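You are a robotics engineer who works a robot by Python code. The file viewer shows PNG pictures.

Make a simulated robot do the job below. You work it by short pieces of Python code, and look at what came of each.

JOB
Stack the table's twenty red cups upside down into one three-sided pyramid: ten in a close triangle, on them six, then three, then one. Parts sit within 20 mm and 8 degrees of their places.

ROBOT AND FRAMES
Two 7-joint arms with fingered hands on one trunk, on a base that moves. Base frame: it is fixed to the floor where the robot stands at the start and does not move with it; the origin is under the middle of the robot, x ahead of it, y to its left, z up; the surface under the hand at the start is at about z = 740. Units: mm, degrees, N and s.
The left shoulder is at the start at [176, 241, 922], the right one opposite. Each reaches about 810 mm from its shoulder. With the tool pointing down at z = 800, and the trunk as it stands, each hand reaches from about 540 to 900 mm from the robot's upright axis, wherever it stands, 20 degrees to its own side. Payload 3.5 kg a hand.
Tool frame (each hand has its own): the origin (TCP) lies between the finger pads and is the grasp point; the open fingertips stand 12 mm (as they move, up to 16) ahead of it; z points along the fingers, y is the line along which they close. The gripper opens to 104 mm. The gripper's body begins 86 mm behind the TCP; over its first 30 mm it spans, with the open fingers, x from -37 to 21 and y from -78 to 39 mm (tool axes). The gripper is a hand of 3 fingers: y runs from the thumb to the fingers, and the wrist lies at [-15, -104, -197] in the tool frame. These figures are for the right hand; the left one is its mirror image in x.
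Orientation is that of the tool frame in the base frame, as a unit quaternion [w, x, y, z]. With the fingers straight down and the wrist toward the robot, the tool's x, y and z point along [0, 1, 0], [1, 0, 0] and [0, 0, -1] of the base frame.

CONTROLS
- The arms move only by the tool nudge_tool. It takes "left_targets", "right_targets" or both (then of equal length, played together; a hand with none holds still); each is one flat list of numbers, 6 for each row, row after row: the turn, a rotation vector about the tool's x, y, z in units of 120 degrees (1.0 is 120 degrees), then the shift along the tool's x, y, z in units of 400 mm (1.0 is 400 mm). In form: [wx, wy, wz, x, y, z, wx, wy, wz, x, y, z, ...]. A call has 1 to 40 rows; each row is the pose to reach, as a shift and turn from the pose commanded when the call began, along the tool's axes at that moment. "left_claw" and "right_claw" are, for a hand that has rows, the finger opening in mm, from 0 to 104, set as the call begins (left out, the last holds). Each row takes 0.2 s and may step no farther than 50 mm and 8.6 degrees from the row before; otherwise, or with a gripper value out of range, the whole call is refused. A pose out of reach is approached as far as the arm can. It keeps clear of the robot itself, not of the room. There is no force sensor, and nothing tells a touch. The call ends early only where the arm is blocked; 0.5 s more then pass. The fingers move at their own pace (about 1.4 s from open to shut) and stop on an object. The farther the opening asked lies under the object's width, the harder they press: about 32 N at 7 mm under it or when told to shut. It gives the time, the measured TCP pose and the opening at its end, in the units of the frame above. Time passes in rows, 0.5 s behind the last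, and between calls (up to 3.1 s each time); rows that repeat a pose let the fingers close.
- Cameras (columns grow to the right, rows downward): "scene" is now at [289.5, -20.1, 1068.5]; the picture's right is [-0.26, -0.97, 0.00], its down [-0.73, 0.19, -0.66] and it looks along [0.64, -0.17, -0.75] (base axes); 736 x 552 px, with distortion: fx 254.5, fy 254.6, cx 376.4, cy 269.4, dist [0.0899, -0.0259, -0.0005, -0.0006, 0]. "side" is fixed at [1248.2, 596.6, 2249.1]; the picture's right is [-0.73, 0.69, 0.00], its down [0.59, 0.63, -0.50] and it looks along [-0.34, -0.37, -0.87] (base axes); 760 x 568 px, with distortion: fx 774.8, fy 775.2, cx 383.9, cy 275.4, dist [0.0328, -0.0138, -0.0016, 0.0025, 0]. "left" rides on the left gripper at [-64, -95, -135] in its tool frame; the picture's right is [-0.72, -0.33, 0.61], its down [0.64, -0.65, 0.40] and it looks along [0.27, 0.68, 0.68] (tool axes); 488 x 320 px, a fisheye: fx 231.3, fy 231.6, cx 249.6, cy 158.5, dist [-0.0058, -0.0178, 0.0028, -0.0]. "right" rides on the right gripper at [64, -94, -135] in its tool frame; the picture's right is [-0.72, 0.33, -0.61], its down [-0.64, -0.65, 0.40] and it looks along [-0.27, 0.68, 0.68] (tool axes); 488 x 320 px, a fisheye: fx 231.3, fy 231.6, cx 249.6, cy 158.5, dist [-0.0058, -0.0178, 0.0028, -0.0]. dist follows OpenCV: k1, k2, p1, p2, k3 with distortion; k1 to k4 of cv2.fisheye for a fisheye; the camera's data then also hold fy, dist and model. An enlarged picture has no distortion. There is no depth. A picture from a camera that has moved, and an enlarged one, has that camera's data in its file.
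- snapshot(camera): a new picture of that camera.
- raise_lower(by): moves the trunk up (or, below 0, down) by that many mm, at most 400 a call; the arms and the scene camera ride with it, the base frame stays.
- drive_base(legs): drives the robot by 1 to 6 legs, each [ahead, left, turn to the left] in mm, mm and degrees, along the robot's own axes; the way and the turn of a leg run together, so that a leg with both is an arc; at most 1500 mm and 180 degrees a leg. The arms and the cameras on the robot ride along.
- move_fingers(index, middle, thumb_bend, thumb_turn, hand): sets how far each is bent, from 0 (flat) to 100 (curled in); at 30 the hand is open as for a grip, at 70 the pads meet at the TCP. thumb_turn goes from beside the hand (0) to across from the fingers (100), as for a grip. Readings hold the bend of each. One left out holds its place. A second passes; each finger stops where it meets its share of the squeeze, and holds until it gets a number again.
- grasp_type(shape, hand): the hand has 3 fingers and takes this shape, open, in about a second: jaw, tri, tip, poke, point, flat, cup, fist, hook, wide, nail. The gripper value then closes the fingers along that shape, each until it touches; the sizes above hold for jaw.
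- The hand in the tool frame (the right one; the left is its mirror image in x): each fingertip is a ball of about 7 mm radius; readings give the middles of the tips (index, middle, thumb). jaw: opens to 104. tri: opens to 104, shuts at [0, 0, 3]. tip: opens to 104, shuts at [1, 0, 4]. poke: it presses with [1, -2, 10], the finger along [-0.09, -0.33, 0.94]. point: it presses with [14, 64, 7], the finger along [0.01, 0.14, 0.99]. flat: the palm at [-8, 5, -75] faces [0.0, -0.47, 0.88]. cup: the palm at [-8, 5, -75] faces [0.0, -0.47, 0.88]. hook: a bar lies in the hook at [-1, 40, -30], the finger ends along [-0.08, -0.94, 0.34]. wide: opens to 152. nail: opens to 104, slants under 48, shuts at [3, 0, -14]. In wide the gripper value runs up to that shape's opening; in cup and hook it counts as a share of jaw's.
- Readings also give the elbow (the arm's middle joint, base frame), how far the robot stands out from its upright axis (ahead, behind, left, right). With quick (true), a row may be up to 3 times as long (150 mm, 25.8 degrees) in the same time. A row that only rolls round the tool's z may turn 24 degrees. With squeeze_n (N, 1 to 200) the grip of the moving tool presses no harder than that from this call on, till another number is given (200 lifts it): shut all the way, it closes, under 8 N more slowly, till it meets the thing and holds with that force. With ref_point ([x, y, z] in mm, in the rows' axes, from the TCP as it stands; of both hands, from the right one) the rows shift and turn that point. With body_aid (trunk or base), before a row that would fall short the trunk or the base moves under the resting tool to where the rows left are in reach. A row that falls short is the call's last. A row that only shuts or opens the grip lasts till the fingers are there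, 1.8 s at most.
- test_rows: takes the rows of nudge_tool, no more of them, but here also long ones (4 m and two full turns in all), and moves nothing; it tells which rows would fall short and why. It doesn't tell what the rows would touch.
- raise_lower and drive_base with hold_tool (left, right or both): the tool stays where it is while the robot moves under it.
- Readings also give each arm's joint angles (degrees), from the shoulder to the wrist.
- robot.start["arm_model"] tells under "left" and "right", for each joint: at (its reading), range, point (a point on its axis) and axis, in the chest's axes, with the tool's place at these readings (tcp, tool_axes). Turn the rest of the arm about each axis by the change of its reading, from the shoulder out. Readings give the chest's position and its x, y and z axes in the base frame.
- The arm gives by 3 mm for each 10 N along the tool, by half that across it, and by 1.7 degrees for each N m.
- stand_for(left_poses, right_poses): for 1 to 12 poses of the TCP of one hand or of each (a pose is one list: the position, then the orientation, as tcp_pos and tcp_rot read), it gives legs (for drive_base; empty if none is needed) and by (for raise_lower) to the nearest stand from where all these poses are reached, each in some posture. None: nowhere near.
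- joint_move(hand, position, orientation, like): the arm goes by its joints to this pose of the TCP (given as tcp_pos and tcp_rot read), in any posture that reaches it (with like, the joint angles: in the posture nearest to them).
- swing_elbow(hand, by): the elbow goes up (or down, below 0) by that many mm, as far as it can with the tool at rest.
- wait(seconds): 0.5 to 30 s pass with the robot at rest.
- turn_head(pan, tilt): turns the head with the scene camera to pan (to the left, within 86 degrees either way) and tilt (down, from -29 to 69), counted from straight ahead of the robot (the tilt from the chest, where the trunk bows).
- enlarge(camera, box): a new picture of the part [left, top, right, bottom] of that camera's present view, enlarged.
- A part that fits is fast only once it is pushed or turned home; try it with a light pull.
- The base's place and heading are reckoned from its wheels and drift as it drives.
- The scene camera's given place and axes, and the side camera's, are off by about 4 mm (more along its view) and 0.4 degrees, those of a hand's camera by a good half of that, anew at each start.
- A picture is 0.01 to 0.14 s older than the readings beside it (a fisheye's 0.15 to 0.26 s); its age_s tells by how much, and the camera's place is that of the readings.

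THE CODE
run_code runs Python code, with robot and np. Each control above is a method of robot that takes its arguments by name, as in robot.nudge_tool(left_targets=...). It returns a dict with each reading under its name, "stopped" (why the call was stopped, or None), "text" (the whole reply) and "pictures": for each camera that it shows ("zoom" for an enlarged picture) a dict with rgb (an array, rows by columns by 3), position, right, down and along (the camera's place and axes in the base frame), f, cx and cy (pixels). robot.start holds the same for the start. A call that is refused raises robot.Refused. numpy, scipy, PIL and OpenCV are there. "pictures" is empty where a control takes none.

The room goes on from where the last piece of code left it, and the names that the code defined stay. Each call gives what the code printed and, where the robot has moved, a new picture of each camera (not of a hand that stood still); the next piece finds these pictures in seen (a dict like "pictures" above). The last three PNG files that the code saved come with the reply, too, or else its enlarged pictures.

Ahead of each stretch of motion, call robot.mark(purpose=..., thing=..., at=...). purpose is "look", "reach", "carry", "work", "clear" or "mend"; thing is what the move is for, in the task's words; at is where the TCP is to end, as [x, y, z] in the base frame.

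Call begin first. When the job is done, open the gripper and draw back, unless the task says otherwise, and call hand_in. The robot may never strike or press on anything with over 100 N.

Request:
begin()

```text
The code runs in /workdir/runs/start0.
t: 0.0
left_tcp_pos: [417.0, 220.9, 1048.5]
left_tcp_rot: [0.0, 0.707, 0.707, 0.0]
left_width: 103.7
left_shape: jaw
left_bend: [30.0, 30.0, 30.0, 97.0]
left_fingertips: [[-6.0, 57.3, 3.2], [10.9, 59.3, 3.7], [-0.1, -58.9, 2.1]]
left_joint angles: [162.8, 52.0, -65.3, 117.5, 111.9, -115.2, 71.8]
left_elbow: [307.2, 462.8, 1080.2]
right_tcp_pos: [542.5, -164.2, 1037.6]
right_tcp_rot: [0.0, 0.707, 0.707, 0.0]
right_width: 103.6
right_shape: jaw
right_bend: [30.0, 30.0, 30.0, 97.0]
right_fingertips: [[5.3, 58.3, 3.4], [-10.4, 59.7, 4.0], [-0.2, -59.4, 1.3]]
right_joint angles: [144.4, 35.1, -60.7, 101.4, 87.5, -115.2, 63.8]
right_elbow: [397.2, -396.7, 1055.3]
trunk travel left (down, up): [-25.0, 729.0]
robot x, y, heading: [2.3, -0.5, 0.1]
stands out: [619.0, 240.0, 533.0, 468.0]
chest position: [158.0, 0.2, 930.6]
chest axes: [[0.8984, 0.0, -0.4392], [0.0, 1.0, 0.0], [0.4392, 0.0, 0.8984]]
head pan, tilt: [-14.8, 48.9]
at 0 s; pictures: scene, right, left, side
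```

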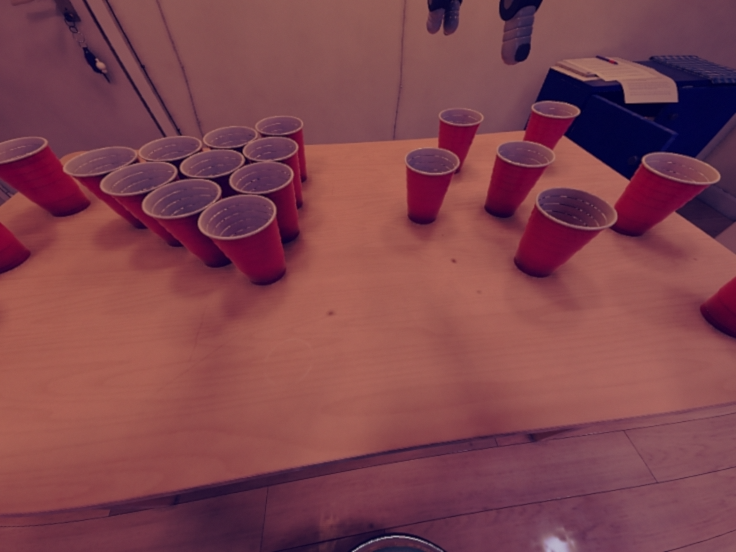

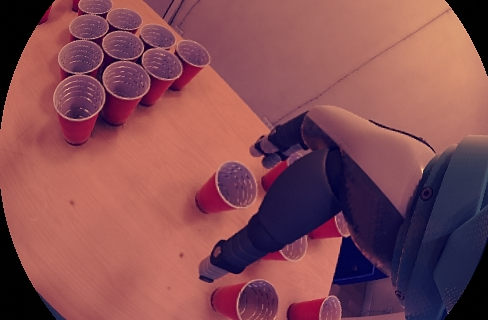

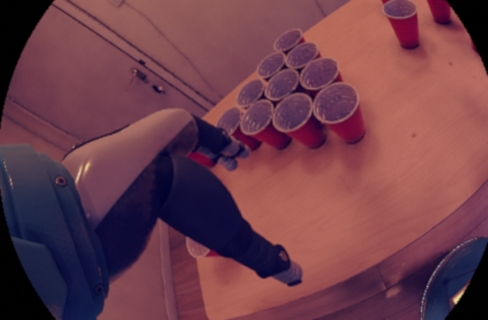

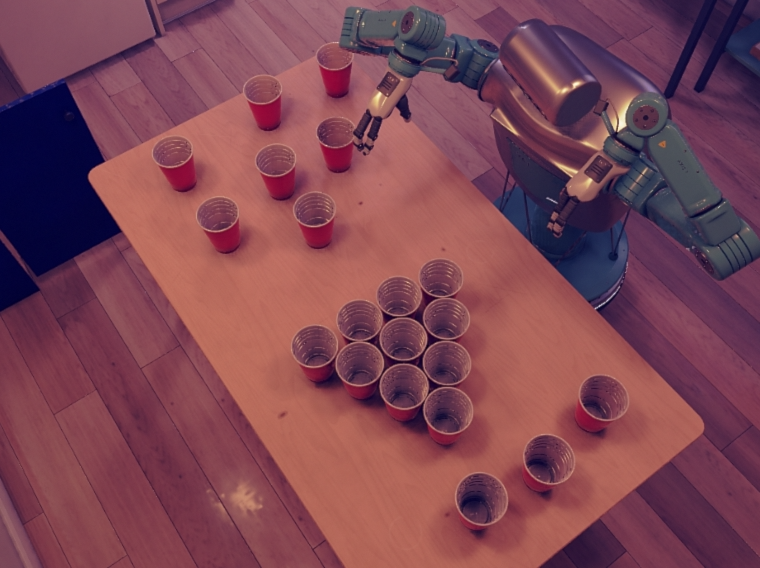

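```python
import json, cv2
from PIL import Image
s=robot.start
for k,v in s.items():
    if k not in('pictures','text'): print(k, v)
for k,p in s['pictures'].items():
    print(k,{a:(b if a!='rgb' else b.shape) for a,b in p.items()})
print([m for m in dir(robot) if not m.startswith('_')])
import os; print(os.getcwd(), os.listdir('.'))
z=robot.enlarge(camera='side',box=[270,230,510,470])
z2=robot.enlarge(camera='side',box=[130,20,400,290])
z3=robot.enlarge(camera='side',box=[430,340,670,560])
print(z['text'])
print({a:(b if a!='rgb' else b.shape) for a,b in z['pictures']['zoom'].items()})
```

```text
stopped None
t 0.0
left_tcp_pos [417.0, 220.9, 1048.5]
left_tcp_rot [0.0, 0.707, 0.707, 0.0]
left_width 103.7
left_shape jaw
left_bend [30.0, 30.0, 30.0, 97.0]
left_fingertips [[-6.0, 57.3, 3.2], [10.9, 59.3, 3.7], [-0.1, -58.9, 2.1]]
left_joint angles [162.8, 52.0, -65.3, 117.5, 111.9, -115.2, 71.8]
left_elbow [307.2, 462.8, 1080.2]
right_tcp_pos [542.5, -164.2, 1037.6]
right_tcp_rot [0.0, 0.707, 0.707, 0.0]
right_width 103.6
right_shape jaw
right_bend [30.0, 30.0, 30.0, 97.0]
right_fingertips [[5.3, 58.3, 3.4], [-10.4, 59.7, 4.0], [-0.2, -59.4, 1.3]]
right_joint angles [144.4, 35.1, -60.7, 101.4, 87.5, -115.2, 63.8]
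right_elbow [397.2, -396.7, 1055.3]
trunk travel left (down, up) [-25.0, 729.0]
robot x, y, heading [2.3, -0.5, 0.1]
stands out [619.0, 240.0, 533.0, 468.0]
chest position [158.0, 0.2, 930.6]
chest axes [[0.8984, 0.0, -0.4392], [0.0, 1.0, 0.0], [0.4392, 0.0, 0.8984]]
head pan, tilt [-14.8, 48.9]
arm_model {'left': {'at': [162.77, 51.99, -65.26, 117.46, 111.91, -115.17, 71.75], 'range': [[-66.0, 170.0], [-23.0, 147.0], [-147.0, 147.0], [2.0, 144.0], [-164.0, 164.0], [-115.0, 115.0], [-172.0, 172.0]], 'point': [[20.0, 173.5, 0.0], [20.0, 240.5, 0.0], [36.5, 311.8, 53.2], [69.6, 462.1, 200.6], [49.5, 398.2, 265.9], [2.0, 235.5, 350.2], [51.1, 235.5, 325.3]], 'axis': [[0.0, -1.0, 0.0], [-0.9551, 0.0, 0.2963], [-0.1824, -0.788, -0.5881], [0.9652, -0.2576, 0.0458], [0.2506, 0.8596, -0.4453], [-0.43, -0.3133, -0.8467], [-0.8916, -0.0002, 0.4529]], 'slides': [False, False, False, False, False, False, False], 'tcp': [182.5, 220.4, 219.0], 'tool_axes': [[-0.0003, 1.0, -0.0001], [0.8982, 0.0003, 0.4395], [0.4395, 0.0001, -0.8982]]}, 'right': {'at': [144.37, 35.14, -60.67, 101.38, 87.46, -115.17, 63.81], 'range': [[-66.0, 170.0], [-23.0, 147.0], [-147.0, 147.0], [2.0, 144.0], [-164.0, 164.0], [-115.0, 115.0], [-172.0, 172.0]], 'point': [[20.0, -173.5, 0.0], [20.0, -240.5, 0.0], [63.1, -292.6, 60.1], [160.6, -393.6, 220.4], [155.9, -333.4, 291.9], [118.4, -179.6, 395.7], [167.5, -179.7, 370.8]], 'axis': [[0.0, -1.0, 0.0], [0.8128, 0.0, -0.5826], [0.4764, -0.5756, 0.6646], [-0.8728, -0.4005, 0.2788], [-0.1976, 0.8124, 0.5485], [0.407, -0.441, 0.7999], [0.8912, -0.0004, -0.4536]], 'slides': [False, False, False, False, False, False, False], 'tcp': [298.8, -164.6, 264.3], 'tool_axes': [[0.0002, 1.0, -0.0005], [0.8986, 0.0001, 0.4387], [0.4387, -0.0005, -0.8986]]}}
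scene {'position': array([ 289.5,  -20.1, 1068.5]), 'right': array([-0.2559, -0.9667,  0.    ]), 'down': array([-0.728 ,  0.1928, -0.6579]), 'along': array([ 0.636 , -0.1684, -0.7531]), 'f': 254.5, 'cx': 376.4, 'cy': 269.4, 'fy': 254.6, 'dist': array([ 0.0899, -0.0259, -0.0005, -0.0006,  0.    ]), 'model': 'radial', 'age_s': 0.029, 'rgb': (552, 736, 3)}
right {'position': array([ 447.6, -101.4, 1171.8]), 'right': array([ 0.3261, -0.7187,  0.6142]), 'down': array([-0.6524, -0.6412, -0.4039]), 'along': array([ 0.6841, -0.2691, -0.6779]), 'f': 231.3, 'cx': 249.6, 'cy': 158.5, 'fy': 231.6, 'dist': array([-0.0058, -0.0178,  0.0028, -0.    ]), 'model': 'fisheye', 'age_s': 0.224, 'rgb': (320, 488, 3)}
left {'position': array([ 325. ,  155.6, 1182.1]), 'right': array([-0.3256, -0.7198, -0.6131]), 'down': array([-0.6529,  0.6402, -0.4049]), 'along': array([ 0.6839,  0.2684, -0.6783]), 'f': 231.3, 'cx': 249.6, 'cy': 158.5, 'fy': 231.6, 'dist': array([-0.0058, -0.0178,  0.0028, -0.    ]), 'model': 'fisheye', 'age_s': 0.258, 'rgb': (320, 488, 3)}
side {'position': array([1248.2,  596.6, 2249.1]), 'right': array([-0.7282,  0.6853,  0.    ]), 'down': array([ 0.593 ,  0.6301, -0.5013]), 'along': array([-0.3435, -0.3651, -0.8653]), 'f': 774.8, 'cx': 383.9, 'cy': 275.4, 'fy': 775.2, 'dist': array([ 0.0328, -0.0138, -0.0016,  0.0025,  0.    ]), 'model': 'radial', 'age_s': 0.078, 'rgb': (568, 760, 3)}
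['Refused', 'start']
/workdir/runs/start0 ['now.json', '.link', '.new', '.mark', '.shown', 'printed.txt', 'pics']
2.37 times; it has an f, cx and cy of its own
{'position': array([1248.2,  596.6, 2249.1]), 'right': array([-0.7282,  0.6853,  0.    ]), 'down': array([ 0.593 ,  0.6301, -0.5013]), 'along': array([-0.3435, -0.3651, -0.8653]), 'f': 1836.4, 'cx': 365.8, 'cy': 107.5, 'age_s': 0.078, 'rgb': (568, 760, 3)}
at 0 s; pictures: 002_zoom.png, 003_zoom.png, 004_zoom.png
```

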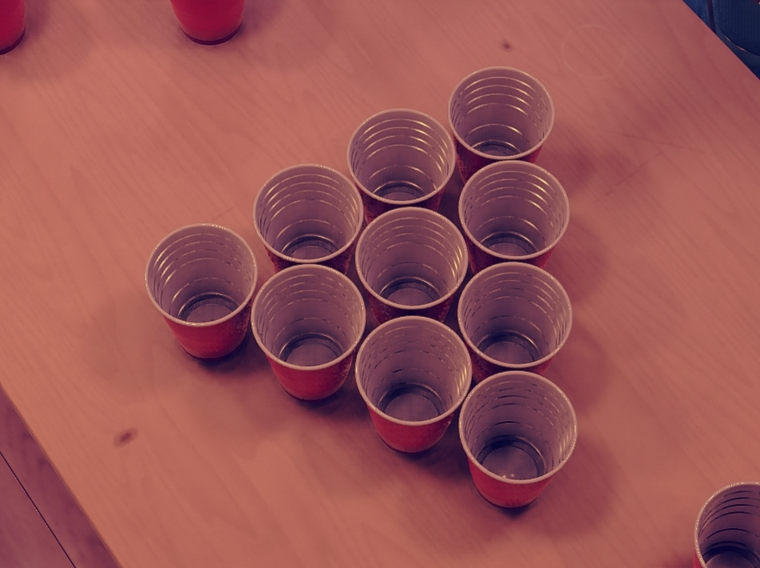

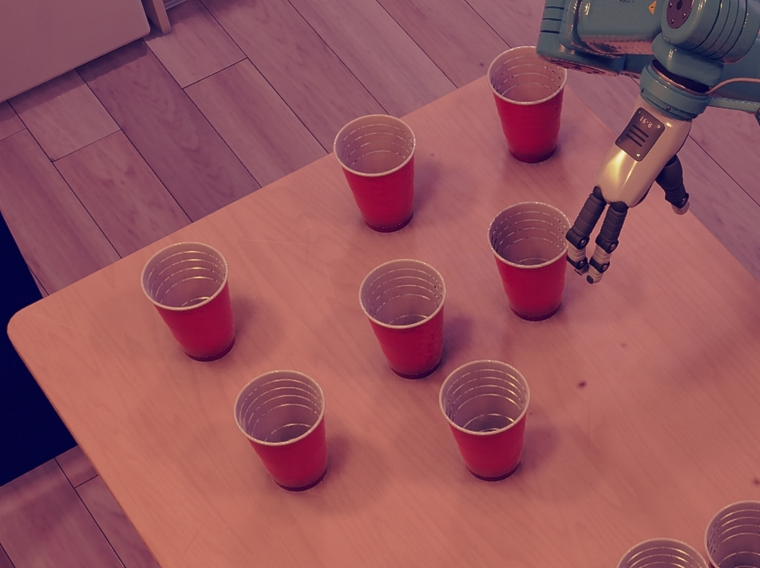

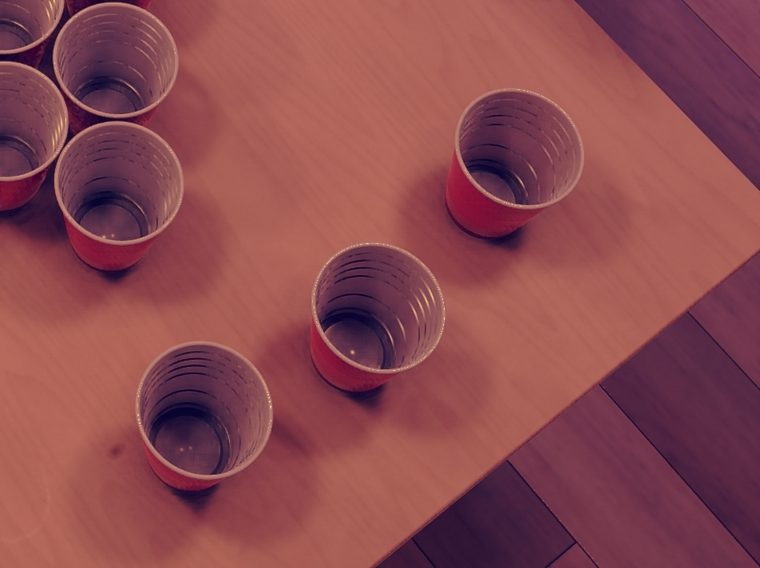

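```python
Z={}
Z['s1']=z['pictures']['zoom'];Z['s2']=z2['pictures']['zoom'];Z['s3']=z3['pictures']['zoom']
Z['c1']=robot.enlarge(camera='scene',box=[50,100,330,310])['pictures']['zoom']
Z['c2']=robot.enlarge(camera='scene',box=[390,85,670,295])['pictures']['zoom']
Z['c3']=robot.enlarge(camera='scene',box=[180,170,320,290])['pictures']['zoom']
for k in ['c1','c2','c3']: print({a:(b if a!='rgb' else b.shape) for a,b in Z[k].items()})
```

```text
{'position': array([ 289.5,  -20.1, 1068.5]), 'right': array([-0.2559, -0.9667,  0.    ]), 'down': array([-0.728 ,  0.1928, -0.6579]), 'along': array([ 0.636 , -0.1684, -0.7531]), 'f': 687.3, 'cx': 837.3, 'cy': 441.3, 'age_s': 0.029, 'rgb': (550, 736, 3)}
{'position': array([ 289.5,  -20.1, 1068.5]), 'right': array([-0.2559, -0.9667,  0.    ]), 'down': array([-0.728 ,  0.1928, -0.6579]), 'along': array([ 0.636 , -0.1684, -0.7531]), 'f': 689.8, 'cx': -22.7, 'cy': 480.9, 'age_s': 0.029, 'rgb': (550, 736, 3)}
{'position': array([ 289.5,  -20.1, 1068.5]), 'right': array([-0.2559, -0.9667,  0.    ]), 'down': array([-0.728 ,  0.1928, -0.6579]), 'along': array([ 0.636 , -0.1684, -0.7531]), 'f': 1185.8, 'cx': 935.6, 'cy': 454.9, 'age_s': 0.029, 'rgb': (550, 736, 3)}
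at 0 s; pictures: 005_zoom.png, 006_zoom.png, 007_zoom.png
```

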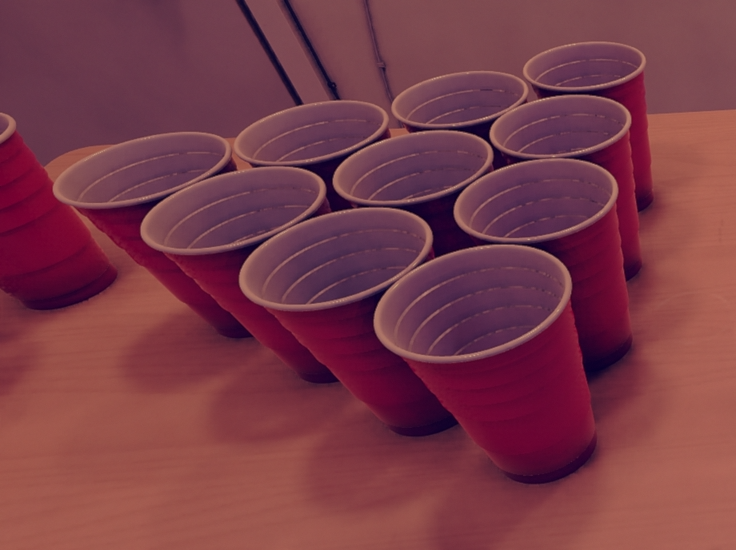

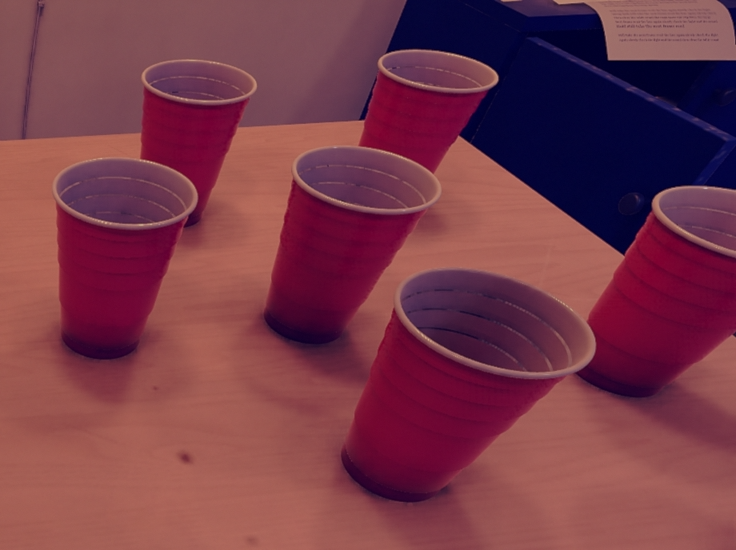

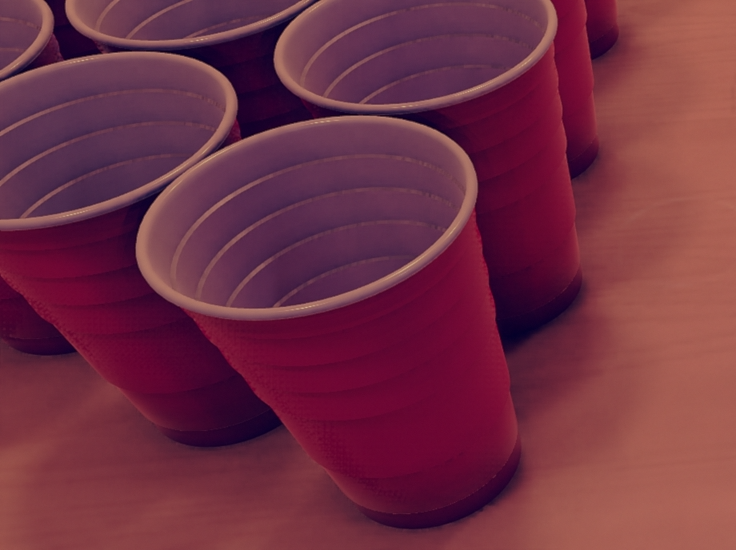

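```python
open('/workdir/util.py','w').write('''
import numpy as np, cv2
from PIL import Image
from scipy.spatial.transform import Rotation as Rot
from scipy.optimize import least_squares
def camR(p):
    M=np.array([p['right'],p['down'],p['along']],float)
    u,s,vt=np.linalg.svd(M); return u@vt
def proj(p,X):
    X=np.atleast_2d(np.asarray(X,float))
    c=(X-p['position'])@camR(p).T
    fy=p.get('fy',p['f'])
    if p.get('model')=='fisheye':
        r=np.hypot(c[:,0],c[:,1])+1e-12; th=np.arctan2(r,c[:,2]); k=p['dist']
        td=th*(1+k[0]*th**2+k[1]*th**4+k[2]*th**6+k[3]*th**8)
        x=c[:,0]/r*td; y=c[:,1]/r*td
    else:
        x=c[:,0]/c[:,2]; y=c[:,1]/c[:,2]
        if 'dist' in p:
            k1,k2,p1,p2,k3=p['dist']; r2=x*x+y*y; d=1+k1*r2+k2*r2**2+k3*r2**3
            x,y=x*d+2*p1*x*y+p2*(r2+2*x*x), y*d+p1*(r2+2*y*y)+2*p2*x*y
    return np.c_[p['f']*x+p['cx'],fy*y+p['cy']]
def ray(p,uv):
    uv=np.atleast_2d(np.asarray(uv,float)); fy=p.get('fy',p['f'])
    K=np.array([[p['f'],0,p['cx']],[0,fy,p['cy']],[0,0,1]])
    if p.get('model')=='fisheye':
        n=cv2.fisheye.undistortPoints(uv[:,None,:],K,np.array(p['dist'],float))[:,0]
    elif 'dist' in p:
        n=cv2.undistortPointsIter(uv[:,None,:],K,np.array(p['dist'],float),None,None,(3,100,1e-9))[:,0]
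    else: n=np.c_[(uv[:,0]-p['cx'])/p['f'],(uv[:,1]-p['cy'])/fy]
    d=np.c_[n,np.ones(len(n))]@camR(p)
    return d/np.linalg.norm(d,axis=1)[:,None]
def onz(p,uv,z):
    d=ray(p,uv); t=(z-p['position'][2])/d[:,2]
    return p['position']+d*t[:,None]
def tri(*obs):
    A=np.zeros((3,3));b=np.zeros(3)
    for p,uv in obs:
        d=ray(p,uv)[0];M=np.eye(3)-np.outer(d,d);A+=M;b+=M@p['position']
    X=np.linalg.solve(A,b)
    return X,[np.linalg.norm(np.cross(X-p['position'],ray(p,uv)[0])) for p,uv in obs]
def circ(c,r,n=72,ax=(0,0,1)):
    ax=np.array(ax,float);ax/=np.linalg.norm(ax)
    u=np.cross(ax,[0,1,0]) if abs(ax[1])<.9 else np.cross(ax,[1,0,0]);u/=np.linalg.norm(u);v=np.cross(ax,u)
    a=np.linspace(0,2*np.pi,n,endpoint=False)
    return np.asarray(c,float)+r*(np.outer(np.cos(a),u)+np.outer(np.sin(a),v))
def q2R(q): return Rot.from_quat([q[1],q[2],q[3],q[0]]).as_matrix()
def R2q(R):
    q=Rot.from_matrix(R).as_quat(); return [float(q[3]),float(q[0]),float(q[1]),float(q[2])]
def bright(rgb,g=0.6):
    x=rgb.astype(float)/255
    x=x/np.array([1,0.75,0.75]); return (np.clip(x,0,1)**g*255).astype(np.uint8)
def draw(p,curves,name,scale=1,col=(0,255,0),g=0.8):
    im=bright(p['rgb'],g)
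    if scale!=1: im=cv2.resize(im,None,fx=scale,fy=scale,interpolation=cv2.INTER_CUBIC)
    im=np.ascontiguousarray(im)
    for C in curves:
        C=np.atleast_2d(C)
        ok=((C-p['position'])@np.array(p['along']))>1
        if not ok.any(): continue
        for u,v in proj(p,C[ok]):
            if abs(u)<3000 and abs(v)<3000:
                cv2.circle(im,(int(((u+.5)*scale-.5)*16),int(((v+.5)*scale-.5)*16)),12,col,-1,cv2.LINE_AA,4)
    if name: Image.fromarray(im).save(name)
    return im
''')
exec(open('/workdir/util.py').read())
np.set_printoptions(precision=1,suppress=True,linewidth=160)
pairs=[('s1',(501,113),'c1',(472,303)),('s1',(401,157),'c1',(535,200)),('s1',(308,214),'c1',(560,126)),('s1',(201,274),'c1',(585,65)),
('s1',(518,426),'c1',(142,170)),('s2',(484,395),'c2',(125,192)),('s2',(280,407),'c2',(198,81)),('s2',(185,275),'c2',(437,71)),('s2',(402,293),'c2',(366,179)),('s2',(530,235),'c2',(495,322))]
for a,ua,b,ub in pairs: print(tri((Z[a],ua),(Z[b],ub)))
```

```text
(array([611. ,  89.7, 850.3]), [np.float64(2.3536397603571184), np.float64(2.3536397603571766)])
(array([705.5,  61. , 851.1]), [np.float64(2.7518628754637677), np.float64(2.7518628754636687)])
(array([801.5,  46.4, 852. ]), [np.float64(3.1135922527071913), np.float64(3.1135922527071758)])
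(array([904.5,  27. , 853.1]), [np.float64(3.146471082897177), np.float64(3.146471082897057)])
(array([807.4, 303.2, 852. ]), [np.float64(1.6909367195649159), np.float64(1.6909367195649518)])
(array([ 687.6, -223.3,  853. ]), [np.float64(1.9607177181931614), np.float64(1.9607177181935773)])
(array([ 850.5, -356.5,  853.6]), [np.float64(2.5950602174661337), np.float64(2.5950602174658375)])
(array([ 820. , -565.6,  853.5]), [np.float64(2.101365580130624), np.float64(2.1013655801306643)])
(array([ 663.8, -386. ,  852.6]), [np.float64(2.356554780414792), np.float64(2.3565547804144567)])
(array([ 508.8, -353. ,  852. ]), [np.float64(2.8737627857143684), np.float64(2.873762785714032)])
at 0 s; pictures: none, as the robot has not moved
```

```python
from scipy.ndimage import map_coordinates, gaussian_filter
side0=s['pictures']['side']; scene0=s['pictures']['scene']
uvs={'s1':[(501,113),(401,157),(514,209),(308,214),(411,259),(514,314),(201,274),(308,316),(413,370),(518,426)],
's2':[(484,395),(280,407),(185,275),(402,293),(530,235),(375,145),(527,75)],
's3':[(519,147),(378,307),(204,409)]}
cups=[]
for k,l in uvs.items():
    for uv in l: cups.append(onz(Z[k],uv,852)[0,:2])
cups=np.array(cups); print(cups)
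for k in ['s1','c1','c2']:
    draw(Z[k],[circ([*c,852],46) for c in cups]+[circ([*c,740],30,36) for c in cups],f'o_{k}.png',1.5)
```

```text
[[ 610.9   92.5]
 [ 705.3   64.1]
 [ 670.1  166.4]
 [ 801.1   49.7]
 [ 766.6  140.1]
 [ 739.5  234.4]
 [ 903.9   29.8]
 [ 864.5  119.2]
 [ 834.4  212.8]
 [ 806.5  304.6]
 [ 687.9 -221.6]
 [ 851.1 -354.5]
 [ 820.8 -564.4]
 [ 665.  -383.8]
 [ 510.9 -349.8]
 [ 551.7 -571.1]
 [ 351.9 -534.9]
 [ 572.7  488.1]
 [ 739.9  495.5]
 [ 881.8  460.1]]
at 0 s; pictures: o_s1.png, o_c1.png, o_c2.png
```

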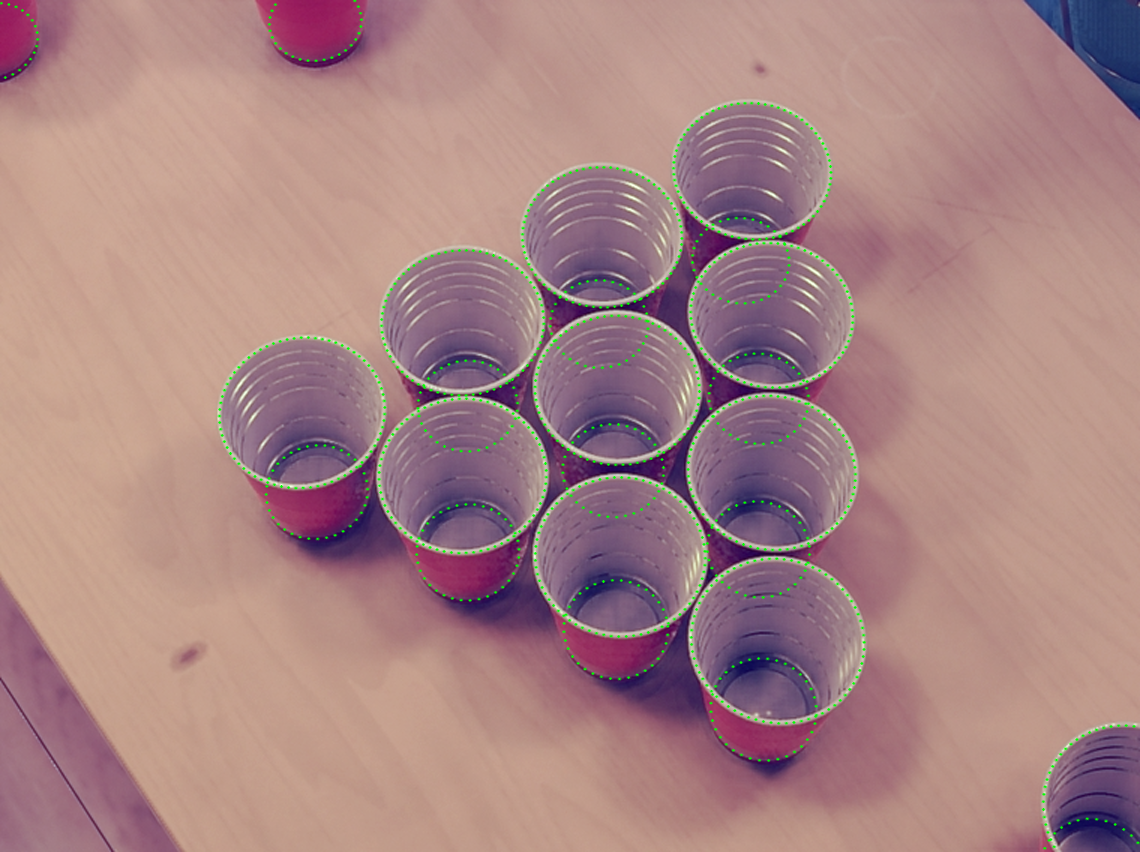

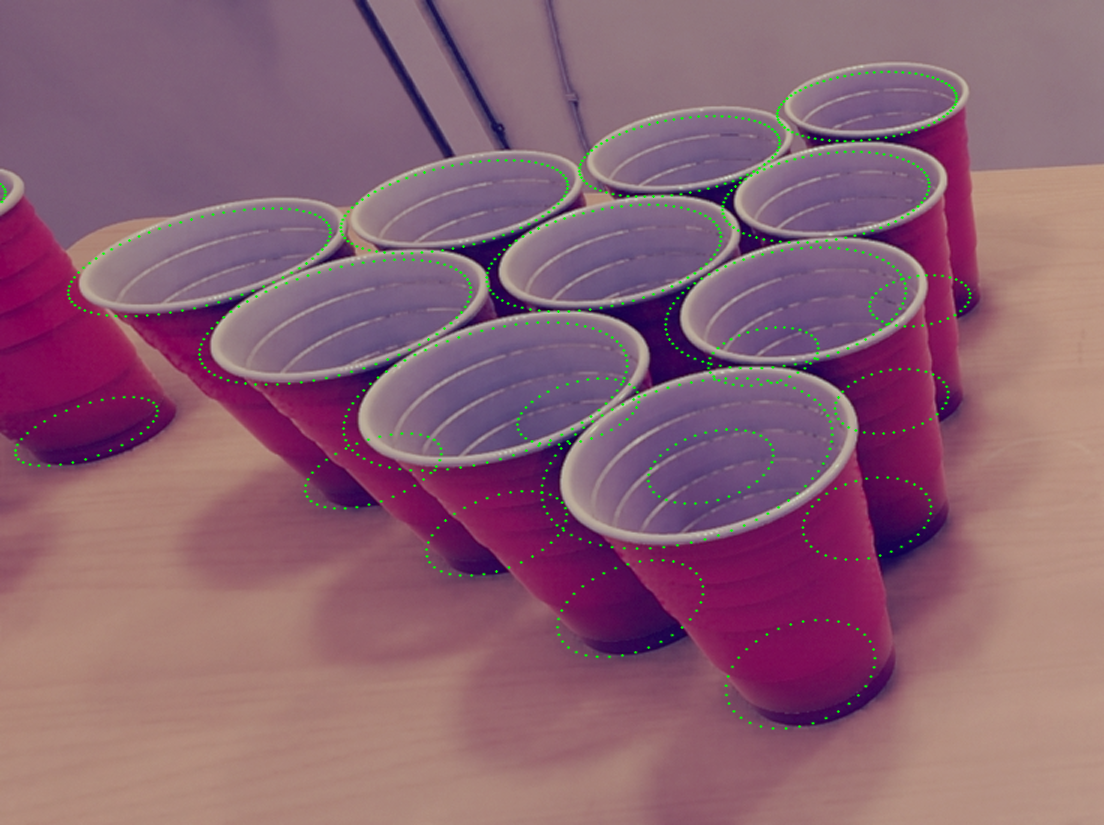

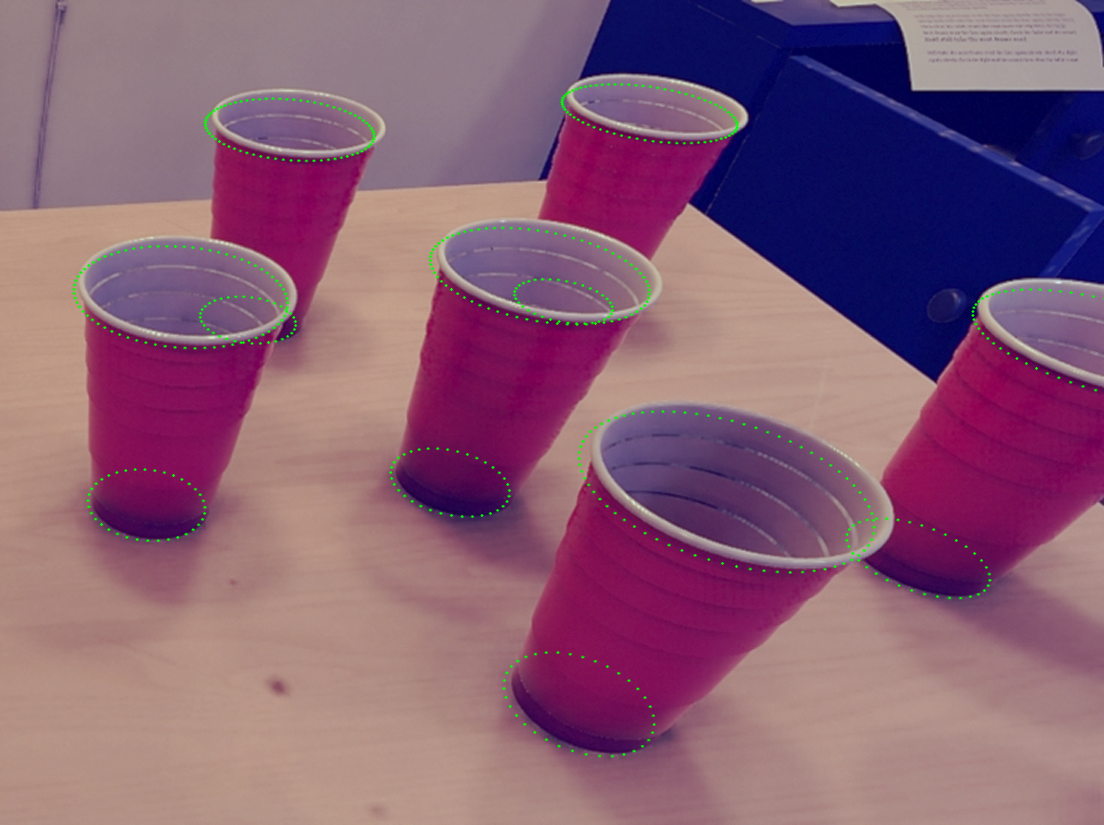

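```python
open('/workdir/util2.py','w').write('''
from scipy.ndimage import map_coordinates, gaussian_filter
def corr(p,d):
    # d: 3 shift (camera axes), 3 rot (deg, camera axes)
    q=dict(p); M=camR(p)
    q['position']=np.array(p['position'],float)+np.asarray(d[:3])@M
    M2=(M.T@Rot.from_rotvec(np.radians(d[3:6])).as_matrix()).T
    q['right'],q['down'],q['along']=M2
    return q
def ridge_samples(p,c,r,span,n=90,ax=(0,0,1),tube=1.6,chan=None):
    g=p.get('_g')
    if g is None:
        g=p['_g']=gaussian_filter(np.log(p['rgb'][:,:,1:].astype(float).mean(2)+10),0.6)
    C=circ(c,r,n,ax); uv=proj(p,C)
    t=np.roll(uv,-1,0)-np.roll(uv,1,0); t/=np.linalg.norm(t,axis=1)[:,None]
    nn=np.c_[t[:,1],-t[:,0]]
    sc=np.linalg.norm(proj(p,C+np.array(p['right']))-uv,axis=1)*0.5+np.linalg.norm(proj(p,C+np.array(p['down']))-uv,axis=1)*0.5
    o=np.arange(-span,span+.01,.25)
    P=uv[:,None,:]+nn[:,None,:]*o[None,:,None]
    w=np.maximum(sc*tube*1.35,1.5)[:,None,None]*nn[:,None,:]
    f=lambda Q: map_coordinates(g,[Q[...,1],Q[...,0]],order=1,mode='nearest')
    m=(f(P)+f(P+w*.3)+f(P-w*.3))/3
    a=np.clip(m-f(P+w),-.3,.2);b=np.clip(m-f(P-w),-.3,.2)
    S=np.minimum(a,b)+0.25*(a+b)
    H,W=g.shape
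    ok=(uv[:,0]>3)&(uv[:,0]<W-4)&(uv[:,1]>3)&(uv[:,1]<H-4)
    return P,S,ok
def ring_score(p,c,r,ax=(0,0,1)):
    P,S,ok=ridge_samples(p,c,r,0,60,ax)
    return S[ok].sum()/60
def ring_search(p,c,r,rng=8,st=1.0):
    best=(-9,None)
    for dx in np.arange(-rng,rng+.1,st):
        for dy in np.arange(-rng,rng+.1,st):
            cc=np.array(c)+[dx,dy,0]; sc=ring_score(p,cc,r)
            if sc>best[0]: best=(sc,cc)
    return best
def ring_pts(p,c,r,span=2.5,th=0.05,ax=(0,0,1)):
    P,S,ok=ridge_samples(p,c,r,span,90,ax)
    i=S.argmax(1); sm=S.max(1)
    good=ok&(sm>th)&(i>0)&(i<S.shape[1]-1)
    return P[np.arange(len(i)),i][good]
def ring_res(p,pts,c,r,ax=(0,0,1)):
    # signed distance in px of points to projected circle
    uv=proj(p,circ(c,r,180,ax))
    D=((pts[:,None,:]-uv[None])**2).sum(2); i=D.argmin(1)
    t=uv[(i+1)%180]-uv[i-1]; t/=np.linalg.norm(t,axis=1)[:,None]
    d=pts-uv[i]
    return d[:,0]*t[:,1]-d[:,1]*t[:,0]
''')
exec(open('/workdir/util2.py').read())
Z['r1']=robot.enlarge(camera='right',box=[40,0,230,150])['pictures']['zoom']
Z['r2']=robot.enlarge(camera='right',box=[170,140,360,320])['pictures']['zoom']
Z['l1']=robot.enlarge(camera='left',box=[200,15,390,160])['pictures']['zoom']
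Z['c4']=robot.enlarge(camera='scene',box=[0,110,160,230])['pictures']['zoom']
Z['c5']=robot.enlarge(camera='scene',box=[576,130,736,250])['pictures']['zoom']
camof={'s':'side','c':'scene','r':'right','l':'left'}
obs=[]
for k,p in Z.items():
    H,W=p['rgb'].shape[:2]
    for i,c in enumerate(cups):
        c3=np.r_[c,852]
        if (c3-p['position'])@p['along']<50: continue
        u,v=proj(p,c3)[0]
        if not(15<u<W-15 and 15<v<H-15): continue
        sc,cc=ring_search(p,c3,45.7,10,1.25)
        pts=ring_pts(p,cc,45.7)
        print(k,i,round(sc,3),cc-c3,len(pts))
        if sc>0.04 and len(pts)>35: obs.append((k,i,pts))
```

```text
s1 0 0.235 [-1.2 -1.2  0. ] 90
s1 1 0.254 [-1.2 -2.5  0. ] 90
s1 2 0.291 [0. 0. 0.] 90
s1 3 0.263 [-1.2 -2.5  0. ] 90
s1 4 0.291 [-1.2 -1.2  0. ] 90
s1 5 0.291 [-1.2  0.   0. ] 90
s1 6 0.259 [ 0.  -1.2  0. ] 90
s1 7 0.292 [0. 0. 0.] 90
s1 8 0.284 [0. 0. 0.] 90
s1 9 0.288 [0. 0. 0.] 90
s2 10 0.267 [1.2 1.2 0. ] 90
s2 11 0.22 [ 0.  -1.2  0. ] 90
s2 12 0.221 [ 0.  -1.2  0. ] 90
s2 13 0.24 [ 0.  -1.2  0. ] 90
s2 14 0.194 [-1.2 -2.5  0. ] 86
s2 15 0.253 [ 0.  -1.2  0. ] 90
s2 16 0.194 [ 0.  -1.2  0. ] 77
s3 5 0.288 [0. 0. 0.] 90
s3 9 0.29 [0. 0. 0.] 90
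s3 17 0.235 [0. 0. 0.] 90
s3 18 0.24 [-1.2 -1.2  0. ] 85
s3 19 0.276 [ 0.  -1.2  0. ] 90
c1 0 0.28 [ 3.8 -6.2  0. ] 67
c1 1 0.262 [ 3.8 -7.5  0. ] 90
c1 2 0.288 [ 5. -5.  0.] 80
c1 3 0.273 [ 6.2 -6.2  0. ] 90
c1 4 0.271 [ 5. -5.  0.] 90
c1 5 0.271 [ 5.  -3.8  0. ] 90
c1 6 0.26 [10. -5.  0.] 90
c1 7 0.269 [ 8.8 -3.8  0. ] 88
c1 8 0.266 [ 7.5 -3.8  0. ] 90
c1 9 0.263 [ 7.5 -2.5  0. ] 90
c2 10 0.234 [ 7.5 -6.2  0. ] 74
c2 11 0.231 [ 10. -10.   0.] 90
c2 12 0.072 [  8.8 -10.    0. ] 85
c2 13 0.236 [ 5.  -8.8  0. ] 90
c2 14 0.152 [  3.8 -10.    0. ] 59
c3 0 0.252 [ 2.5 -7.5  0. ] 48
c3 1 0.171 [ 3.8 -7.5  0. ] 27
c3 2 0.188 [ 5. -5.  0.] 35
r1 0 0.21 [  7.5 -10.    0. ] 90
r1 1 0.254 [  7.5 -10.    0. ] 90
r1 2 0.254 [ 7.5 -8.8  0. ] 88
r1 3 0.221 [  7.5 -10.    0. ] 88
r1 4 0.207 [ 6.2 -8.8  0. ] 90
r1 5 0.21 [ 6.2 -7.5  0. ] 89
r1 6 0.246 [ 8.8 -7.5  0. ] 90
r1 7 0.189 [ 8.8 -7.5  0. ] 89
r1 8 0.232 [ 7.5 -7.5  0. ] 90
r1 9 0.198 [ 7.5 -7.5  0. ] 90
r1 18 0.156 [ 3.8 -8.8  0. ] 55
r1 19 0.2 [ 5.  -7.5  0. ] 90
r2 10 0.005 [0. 0. 0.] 35
r2 11 0.006 [-8.8  1.2  0. ] 19
r2 12 -0.029 [ 2.5 10.   0. ] 24
r2 13 0.017 [3.8 3.8 0. ] 27
r2 14 0.014 [10.  0.  0.] 28
r2 15 0.014 [8.8 7.5 0. ] 34
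l1 0 -0.02 [-5.   8.8  0. ] 16
l1 1 -0.027 [-10. -10.   0.] 31
l1 2 0.232 [  7.5 -10.    0. ] 90
l1 3 0.015 [  8.8 -10.    0. ] 84
l1 4 0.143 [  6.2 -10.    0. ] 90
l1 5 0.234 [  6.2 -10.    0. ] 90
l1 6 0.222 [ 10. -10.   0.] 90
l1 7 0.196 [ 8.8 -8.8  0. ] 90
l1 8 0.182 [  7.5 -10.    0. ] 90
l1 9 0.114 [  7.5 -10.    0. ] 65
c4 5 0.195 [ 5.  -3.8  0. ] 50
c4 9 0.252 [ 7.5 -2.5  0. ] 61
c4 19 0.166 [ 7.5 -2.5  0. ] 51
c5 15 0.277 [  3.8 -10.    0. ] 77
at 0 s; pictures: 010_zoom.png, 011_zoom.png, 012_zoom.png
```

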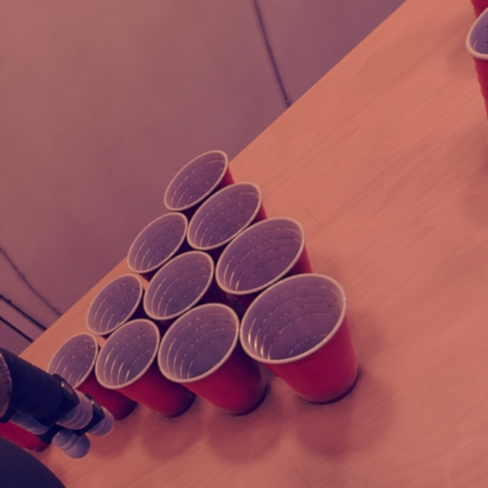

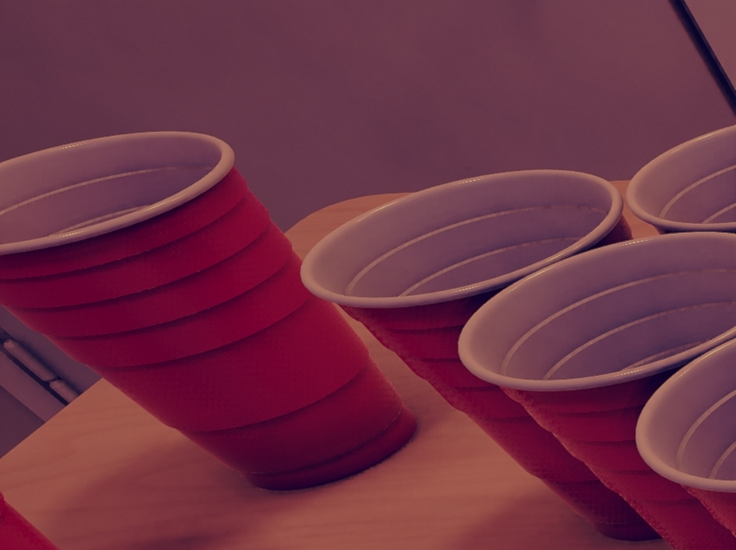

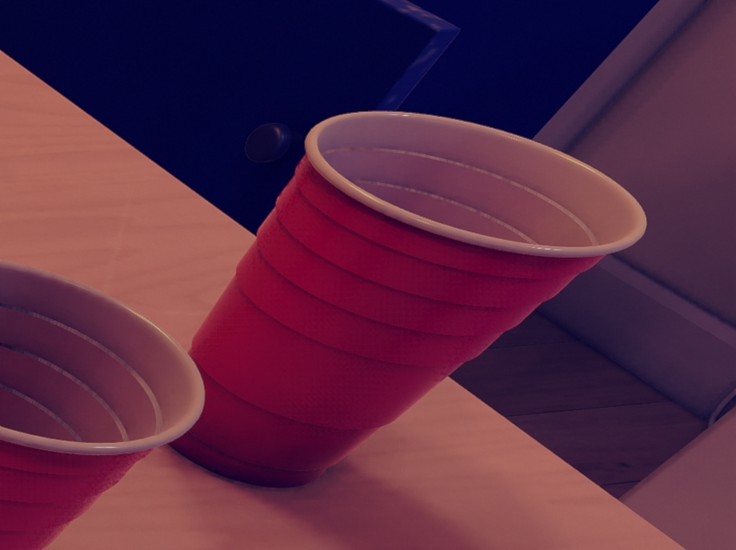

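```python
cams=['side','scene','right','left']
sig={'side':[4,4,7,.4,.4,.4],'scene':[4,4,6,.4,.4,.4],'right':[2.3,2.3,3.5,.25,.25,.25],'left':[2.3,2.3,3.5,.25,.25,.25]}
def bundle(obs,x0):
    def un(x): return x[0],x[1],x[2:42].reshape(20,2),dict(zip(cams,x[42:].reshape(4,6)))
    def f(x):
        zr,rr,C,D=un(x); out=[]
        PP={k:corr(Z[k],D[camof[k[0]]]) for k in set(o[0] for o in obs)}
        for k,i,pts in obs: out.append(ring_res(PP[k],pts,[*C[i],zr],rr)/1.5)
        for c in cams: out.append(D[c]/sig[c]*1.0)
        return np.concatenate(out)
    r=least_squares(f,x0,loss='soft_l1',f_scale=1.0,x_scale='jac',max_nfev=30)
    return r,un(r.x)
obs1=[o for o in obs if not(o[0]=='c2' and o[1] in(12,14))]
x0=np.r_[852,45.7,(cups+[5,-6]).ravel(),np.zeros(24)]
r,(zr,rr,C,D)=bundle(obs1,x0)
for it in range(1):
    obs2=[]
    for k,p in Z.items():
        q=corr(p,D[camof[k[0]]]); H,W=p['rgb'].shape[:2]
        for i,c in enumerate(C):
            c3=np.r_[c,zr]
            if (c3-q['position'])@q['along']<50: continue
            u,v=proj(q,c3)[0]
            if not(5<u<W-5 and 5<v<H-5): continue
            pts=ring_pts(q,c3,rr,2.5)
            if ring_score(q,c3,rr)>0.07 and len(pts)>30: obs2.append((k,i,pts))
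    r,(zr,rr,C,D)=bundle(obs2,r.x)
np.set_printoptions(precision=2)
print(zr,rr,D);print(C)
print([(k,i,round(float(np.median(abs(ring_res(corr(Z[k],D[camof[k[0]]]),pts,[*C[i],zr],rr)))),2)) for k,i,pts in obs2])
cov=np.linalg.inv(r.jac.T@r.jac); print(np.sqrt(np.diag(cov))[:8])
```

```text
852.0793665725685 46.06092667575812 {'side': array([-1.88,  1.55,  1.25,  0.08, -0.34, -0.27]), 'scene': array([ 3.33, -6.61,  3.53, -0.36, -0.14, -0.24]), 'right': array([-1.59,  0.68, -1.04, -0.05,  0.1 ,  0.15]), 'left': array([-0.8 ,  0.36, -1.5 , -0.16, -0.09,  0.15])}
[[ 617.75   81.77]
 [ 711.53   53.49]
 [ 677.04  157.32]
 [ 807.74   39.75]
 [ 772.26  130.63]
 [ 745.49  226.27]
 [ 911.38   21.84]
 [ 871.63  111.5 ]
 [ 840.77  204.69]
 [ 812.79  296.64]
 [ 698.02 -229.32]
 [ 861.36 -363.85]
 [ 832.59 -574.07]
 [ 674.77 -393.72]
 [ 520.28 -362.43]
 [ 562.41 -583.52]
 [ 362.4  -547.93]
 [ 578.05  478.36]
 [ 744.18  486.41]
 [ 886.5   452.01]]
[('s1', 0, 0.23), ('s1', 1, 0.32), ('s1', 2, 0.28), ('s1', 3, 0.24), ('s1', 4, 0.26), ('s1', 5, 0.33), ('s1', 6, 0.2), ('s1', 7, 0.3), ('s1', 8, 0.2), ('s1', 9, 0.27), ('s1', 18, 0.19), ('s2', 0, 0.19), ('s2', 10, 0.15), ('s2', 11, 0.29), ('s2', 12, 0.21), ('s2', 13, 0.21), ('s2', 14, 0.27), ('s2', 15, 0.26), ('s2', 16, 0.22), ('s3', 5, 0.19), ('s3', 9, 0.33), ('s3', 17, 0.27), ('s3', 18, 0.39), ('s3', 19, 0.4), ('c1', 0, 0.57), ('c1', 1, 0.3), ('c1', 2, 0.37), ('c1', 3, 0.28), ('c1', 4, 0.23), ('c1', 5, 0.31), ('c1', 6, 0.21), ('c1', 7, 0.21), ('c1', 8, 0.2), ('c1', 9, 0.33), ('c2', 10, 0.41), ('c2', 11, 0.23), ('c2', 12, 0.36), ('c2', 13, 0.41), ('c2', 14, 1.03), ('c3', 0, 1.02), ('c3', 1, 1.06), ('c3', 2, 0.46), ('r1', 0, 0.16), ('r1', 1, 0.22), ('r1', 2, 0.3), ('r1', 3, 0.43), ('r1', 4, 0.31), ('r1', 5, 0.32), ('r1', 6, 0.19), ('r1', 7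, 0.21), ('r1', 8, 0.22), ('r1', 9, 0.3), ('r1', 18, 0.23), ('r1', 19, 0.31), ('r2', 10, 0.38), ('r2', 12, 0.12), ('l1', 0, 0.23), ('l1', 1, 0.28), ('l1', 2, 0.36), ('l1', 3, 0.41), ('l1', 4, 0.5), ('l1', 5, 0.39), ('l1', 6, 0.2), ('l1', 7, 0.26), ('l1', 8, 0.24), ('l1', 9, 0.28), ('c4', 5, 0.92), ('c4', 9, 0.48), ('c4', 19, 0.55), ('c5', 15, 1.03)]
[2.66 0.21 2.09 1.73 2.3  1.8  2.21 1.8 ]
at 0 s; pictures: none, as the robot has not moved
```

```python
ZC={k:corr(p,D[camof[k[0]]]) for k,p in Z.items()}
def silh(p,c,hs,sidesgn):
    # for rays: walk outward at height z until not red; return radius of tangent
    im=p['rgb'].astype(float); red=gaussian_filter(im[:,:,1]/(im[:,:,0]+5),0.6)
    v=np.r_[c,0]-p['position']; v[2]=0; d=np.linalg.norm(v); v/=d; n=np.array([-v[1],v[0],0])*sidesgn
    pts=[]
    for z in hs:
        rs=np.arange(20,55,.1); P=np.r_[c,z]+np.outer(rs,n); uv=proj(p,P)
        val=map_coordinates(red,[uv[:,1],uv[:,0]],order=1)
        j=np.argmax(val>0.28)
        pts.append(uv[j])
    return np.array(pts)
hs=np.arange(735,845,2.)
allp=[]
for k,i,sg in [('c2',10,1),('c2',10,-1),('c2',13,1),('c2',13,-1),('c2',14,1),('c2',14,-1),('c5',15,-1),('c1',0,-1),('s2',10,1),('s2',10,-1),('s2',11,1),('s2',11,-1)]:
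    p=ZC[k]; pts=silh(p,C[i],hs,sg); allp.append((k,i,sg,pts))
# envelope: for every z, min distance from axis of silhouette rays
zs=np.arange(730,850,5.)
print(zs)
for k,i,sg,pts in allp:
    p=ZC[k]; print(k,i,sg,np.array([np.linalg.norm(onz(p,pts,z)[:,:2]-C[i],axis=1).min() for z in zs]).round(1))
for k in ['c2','c5','s2']:
    draw(ZC[k],[circ([*c,zr],rr) for c in C]+[circ([*c,735],29,36) for c in C],f'o_{k}.png',1.5)
```

```text
[730. 735. 740. 745. 750. 755. 760. 765. 770. 775. 780. 785. 790. 795. 800. 805. 810. 815. 820. 825. 830. 835. 840. 845.]
c2 10 1 [30.8 29.6 29.4 30.  30.5 31.2 32.1 33.4 34.4 34.8 35.2 35.6 36.  36.7 37.9 38.2 38.1 30.6 24.3 20.5 20.  20.  20.  20.2]
c2 10 -1 [31.3 29.9 29.6 30.5 31.1 31.5 32.1 33.  34.3 34.8 35.1 35.6 35.8 36.6 37.8 38.  38.1 30.6 24.3 20.5 20.  20.  20.  20.2]
c2 13 1 [31.3 29.7 29.2 29.8 30.6 31.2 31.9 33.1 34.1 34.5 34.9 35.5 36.  36.6 38.  38.6 39.1 40.2 32.1 24.4 20.2 20.  20.  20.4]
c2 13 -1 [31.9 30.5 30.1 30.3 31.1 31.8 32.4 33.2 34.3 34.6 35.  35.6 35.9 36.6 37.7 38.  38.4 39.3 32.1 24.4 20.2 20.  20.  20.4]
c2 14 1 [29.3 28.2 28.4 29.4 30.4 31.5 32.4 33.6 34.8 35.2 35.7 36.2 36.9 37.7 38.8 39.2 32.6 26.6 22.  20.  20.  20.  20.  20.1]
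c2 14 -1 [30.3 29.3 29.5 30.6 31.  31.6 32.6 33.8 34.8 35.  35.2 35.4 36.  36.8 38.  38.3 32.6 26.6 22.  20.  20.  20.  20.  20.1]
c5 15 -1 [32.5 30.7 30.3 30.7 31.4 31.7 32.3 33.2 34.5 34.8 35.  35.4 36.2 37.  38.3 38.9 39.2 40.4 40.6 33.6 24.3 20.  20.1 20.6]
c1 0 -1 [29.8 28.9 28.9 29.6 31.  32.2 32.7 28.2 24.4 21.6 20.1 20.  20.  20.  20.  20.  20.  20.  20.  20.  20.  20.  20.  20. ]
s2 10 1 [28.7 28.4 28.5 29.  29.8 29.9 27.4 25.2 23.3 21.8 20.7 20.1 20.  20.  20.  20.  20.  20.  20.  20.  20.  20.  20.  20. ]
s2 10 -1 [30.  29.7 29.8 30.2 31.  29.9 27.4 25.2 23.3 21.8 20.7 20.1 20.  20.  20.  20.  20.  20.  20.  20.  20.  20.  20.  20. ]
s2 11 1 [29.1 28.8 28.9 29.4 30.3 31.3 30.1 27.5 25.2 23.2 21.6 20.5 20.  20.  20.  20.  20.  20.  20.  20.  20.  20.  20.  20. ]
s2 11 -1 [30.1 29.8 29.9 30.4 31.1 32.  30.1 27.5 25.2 23.2 21.6 20.5 20.  20.  20.  20.  20.  20.  20.  20.  20.  20.  20.  20. ]
at 0 s; pictures: o_c2.png, o_c5.png, o_s2.png
```

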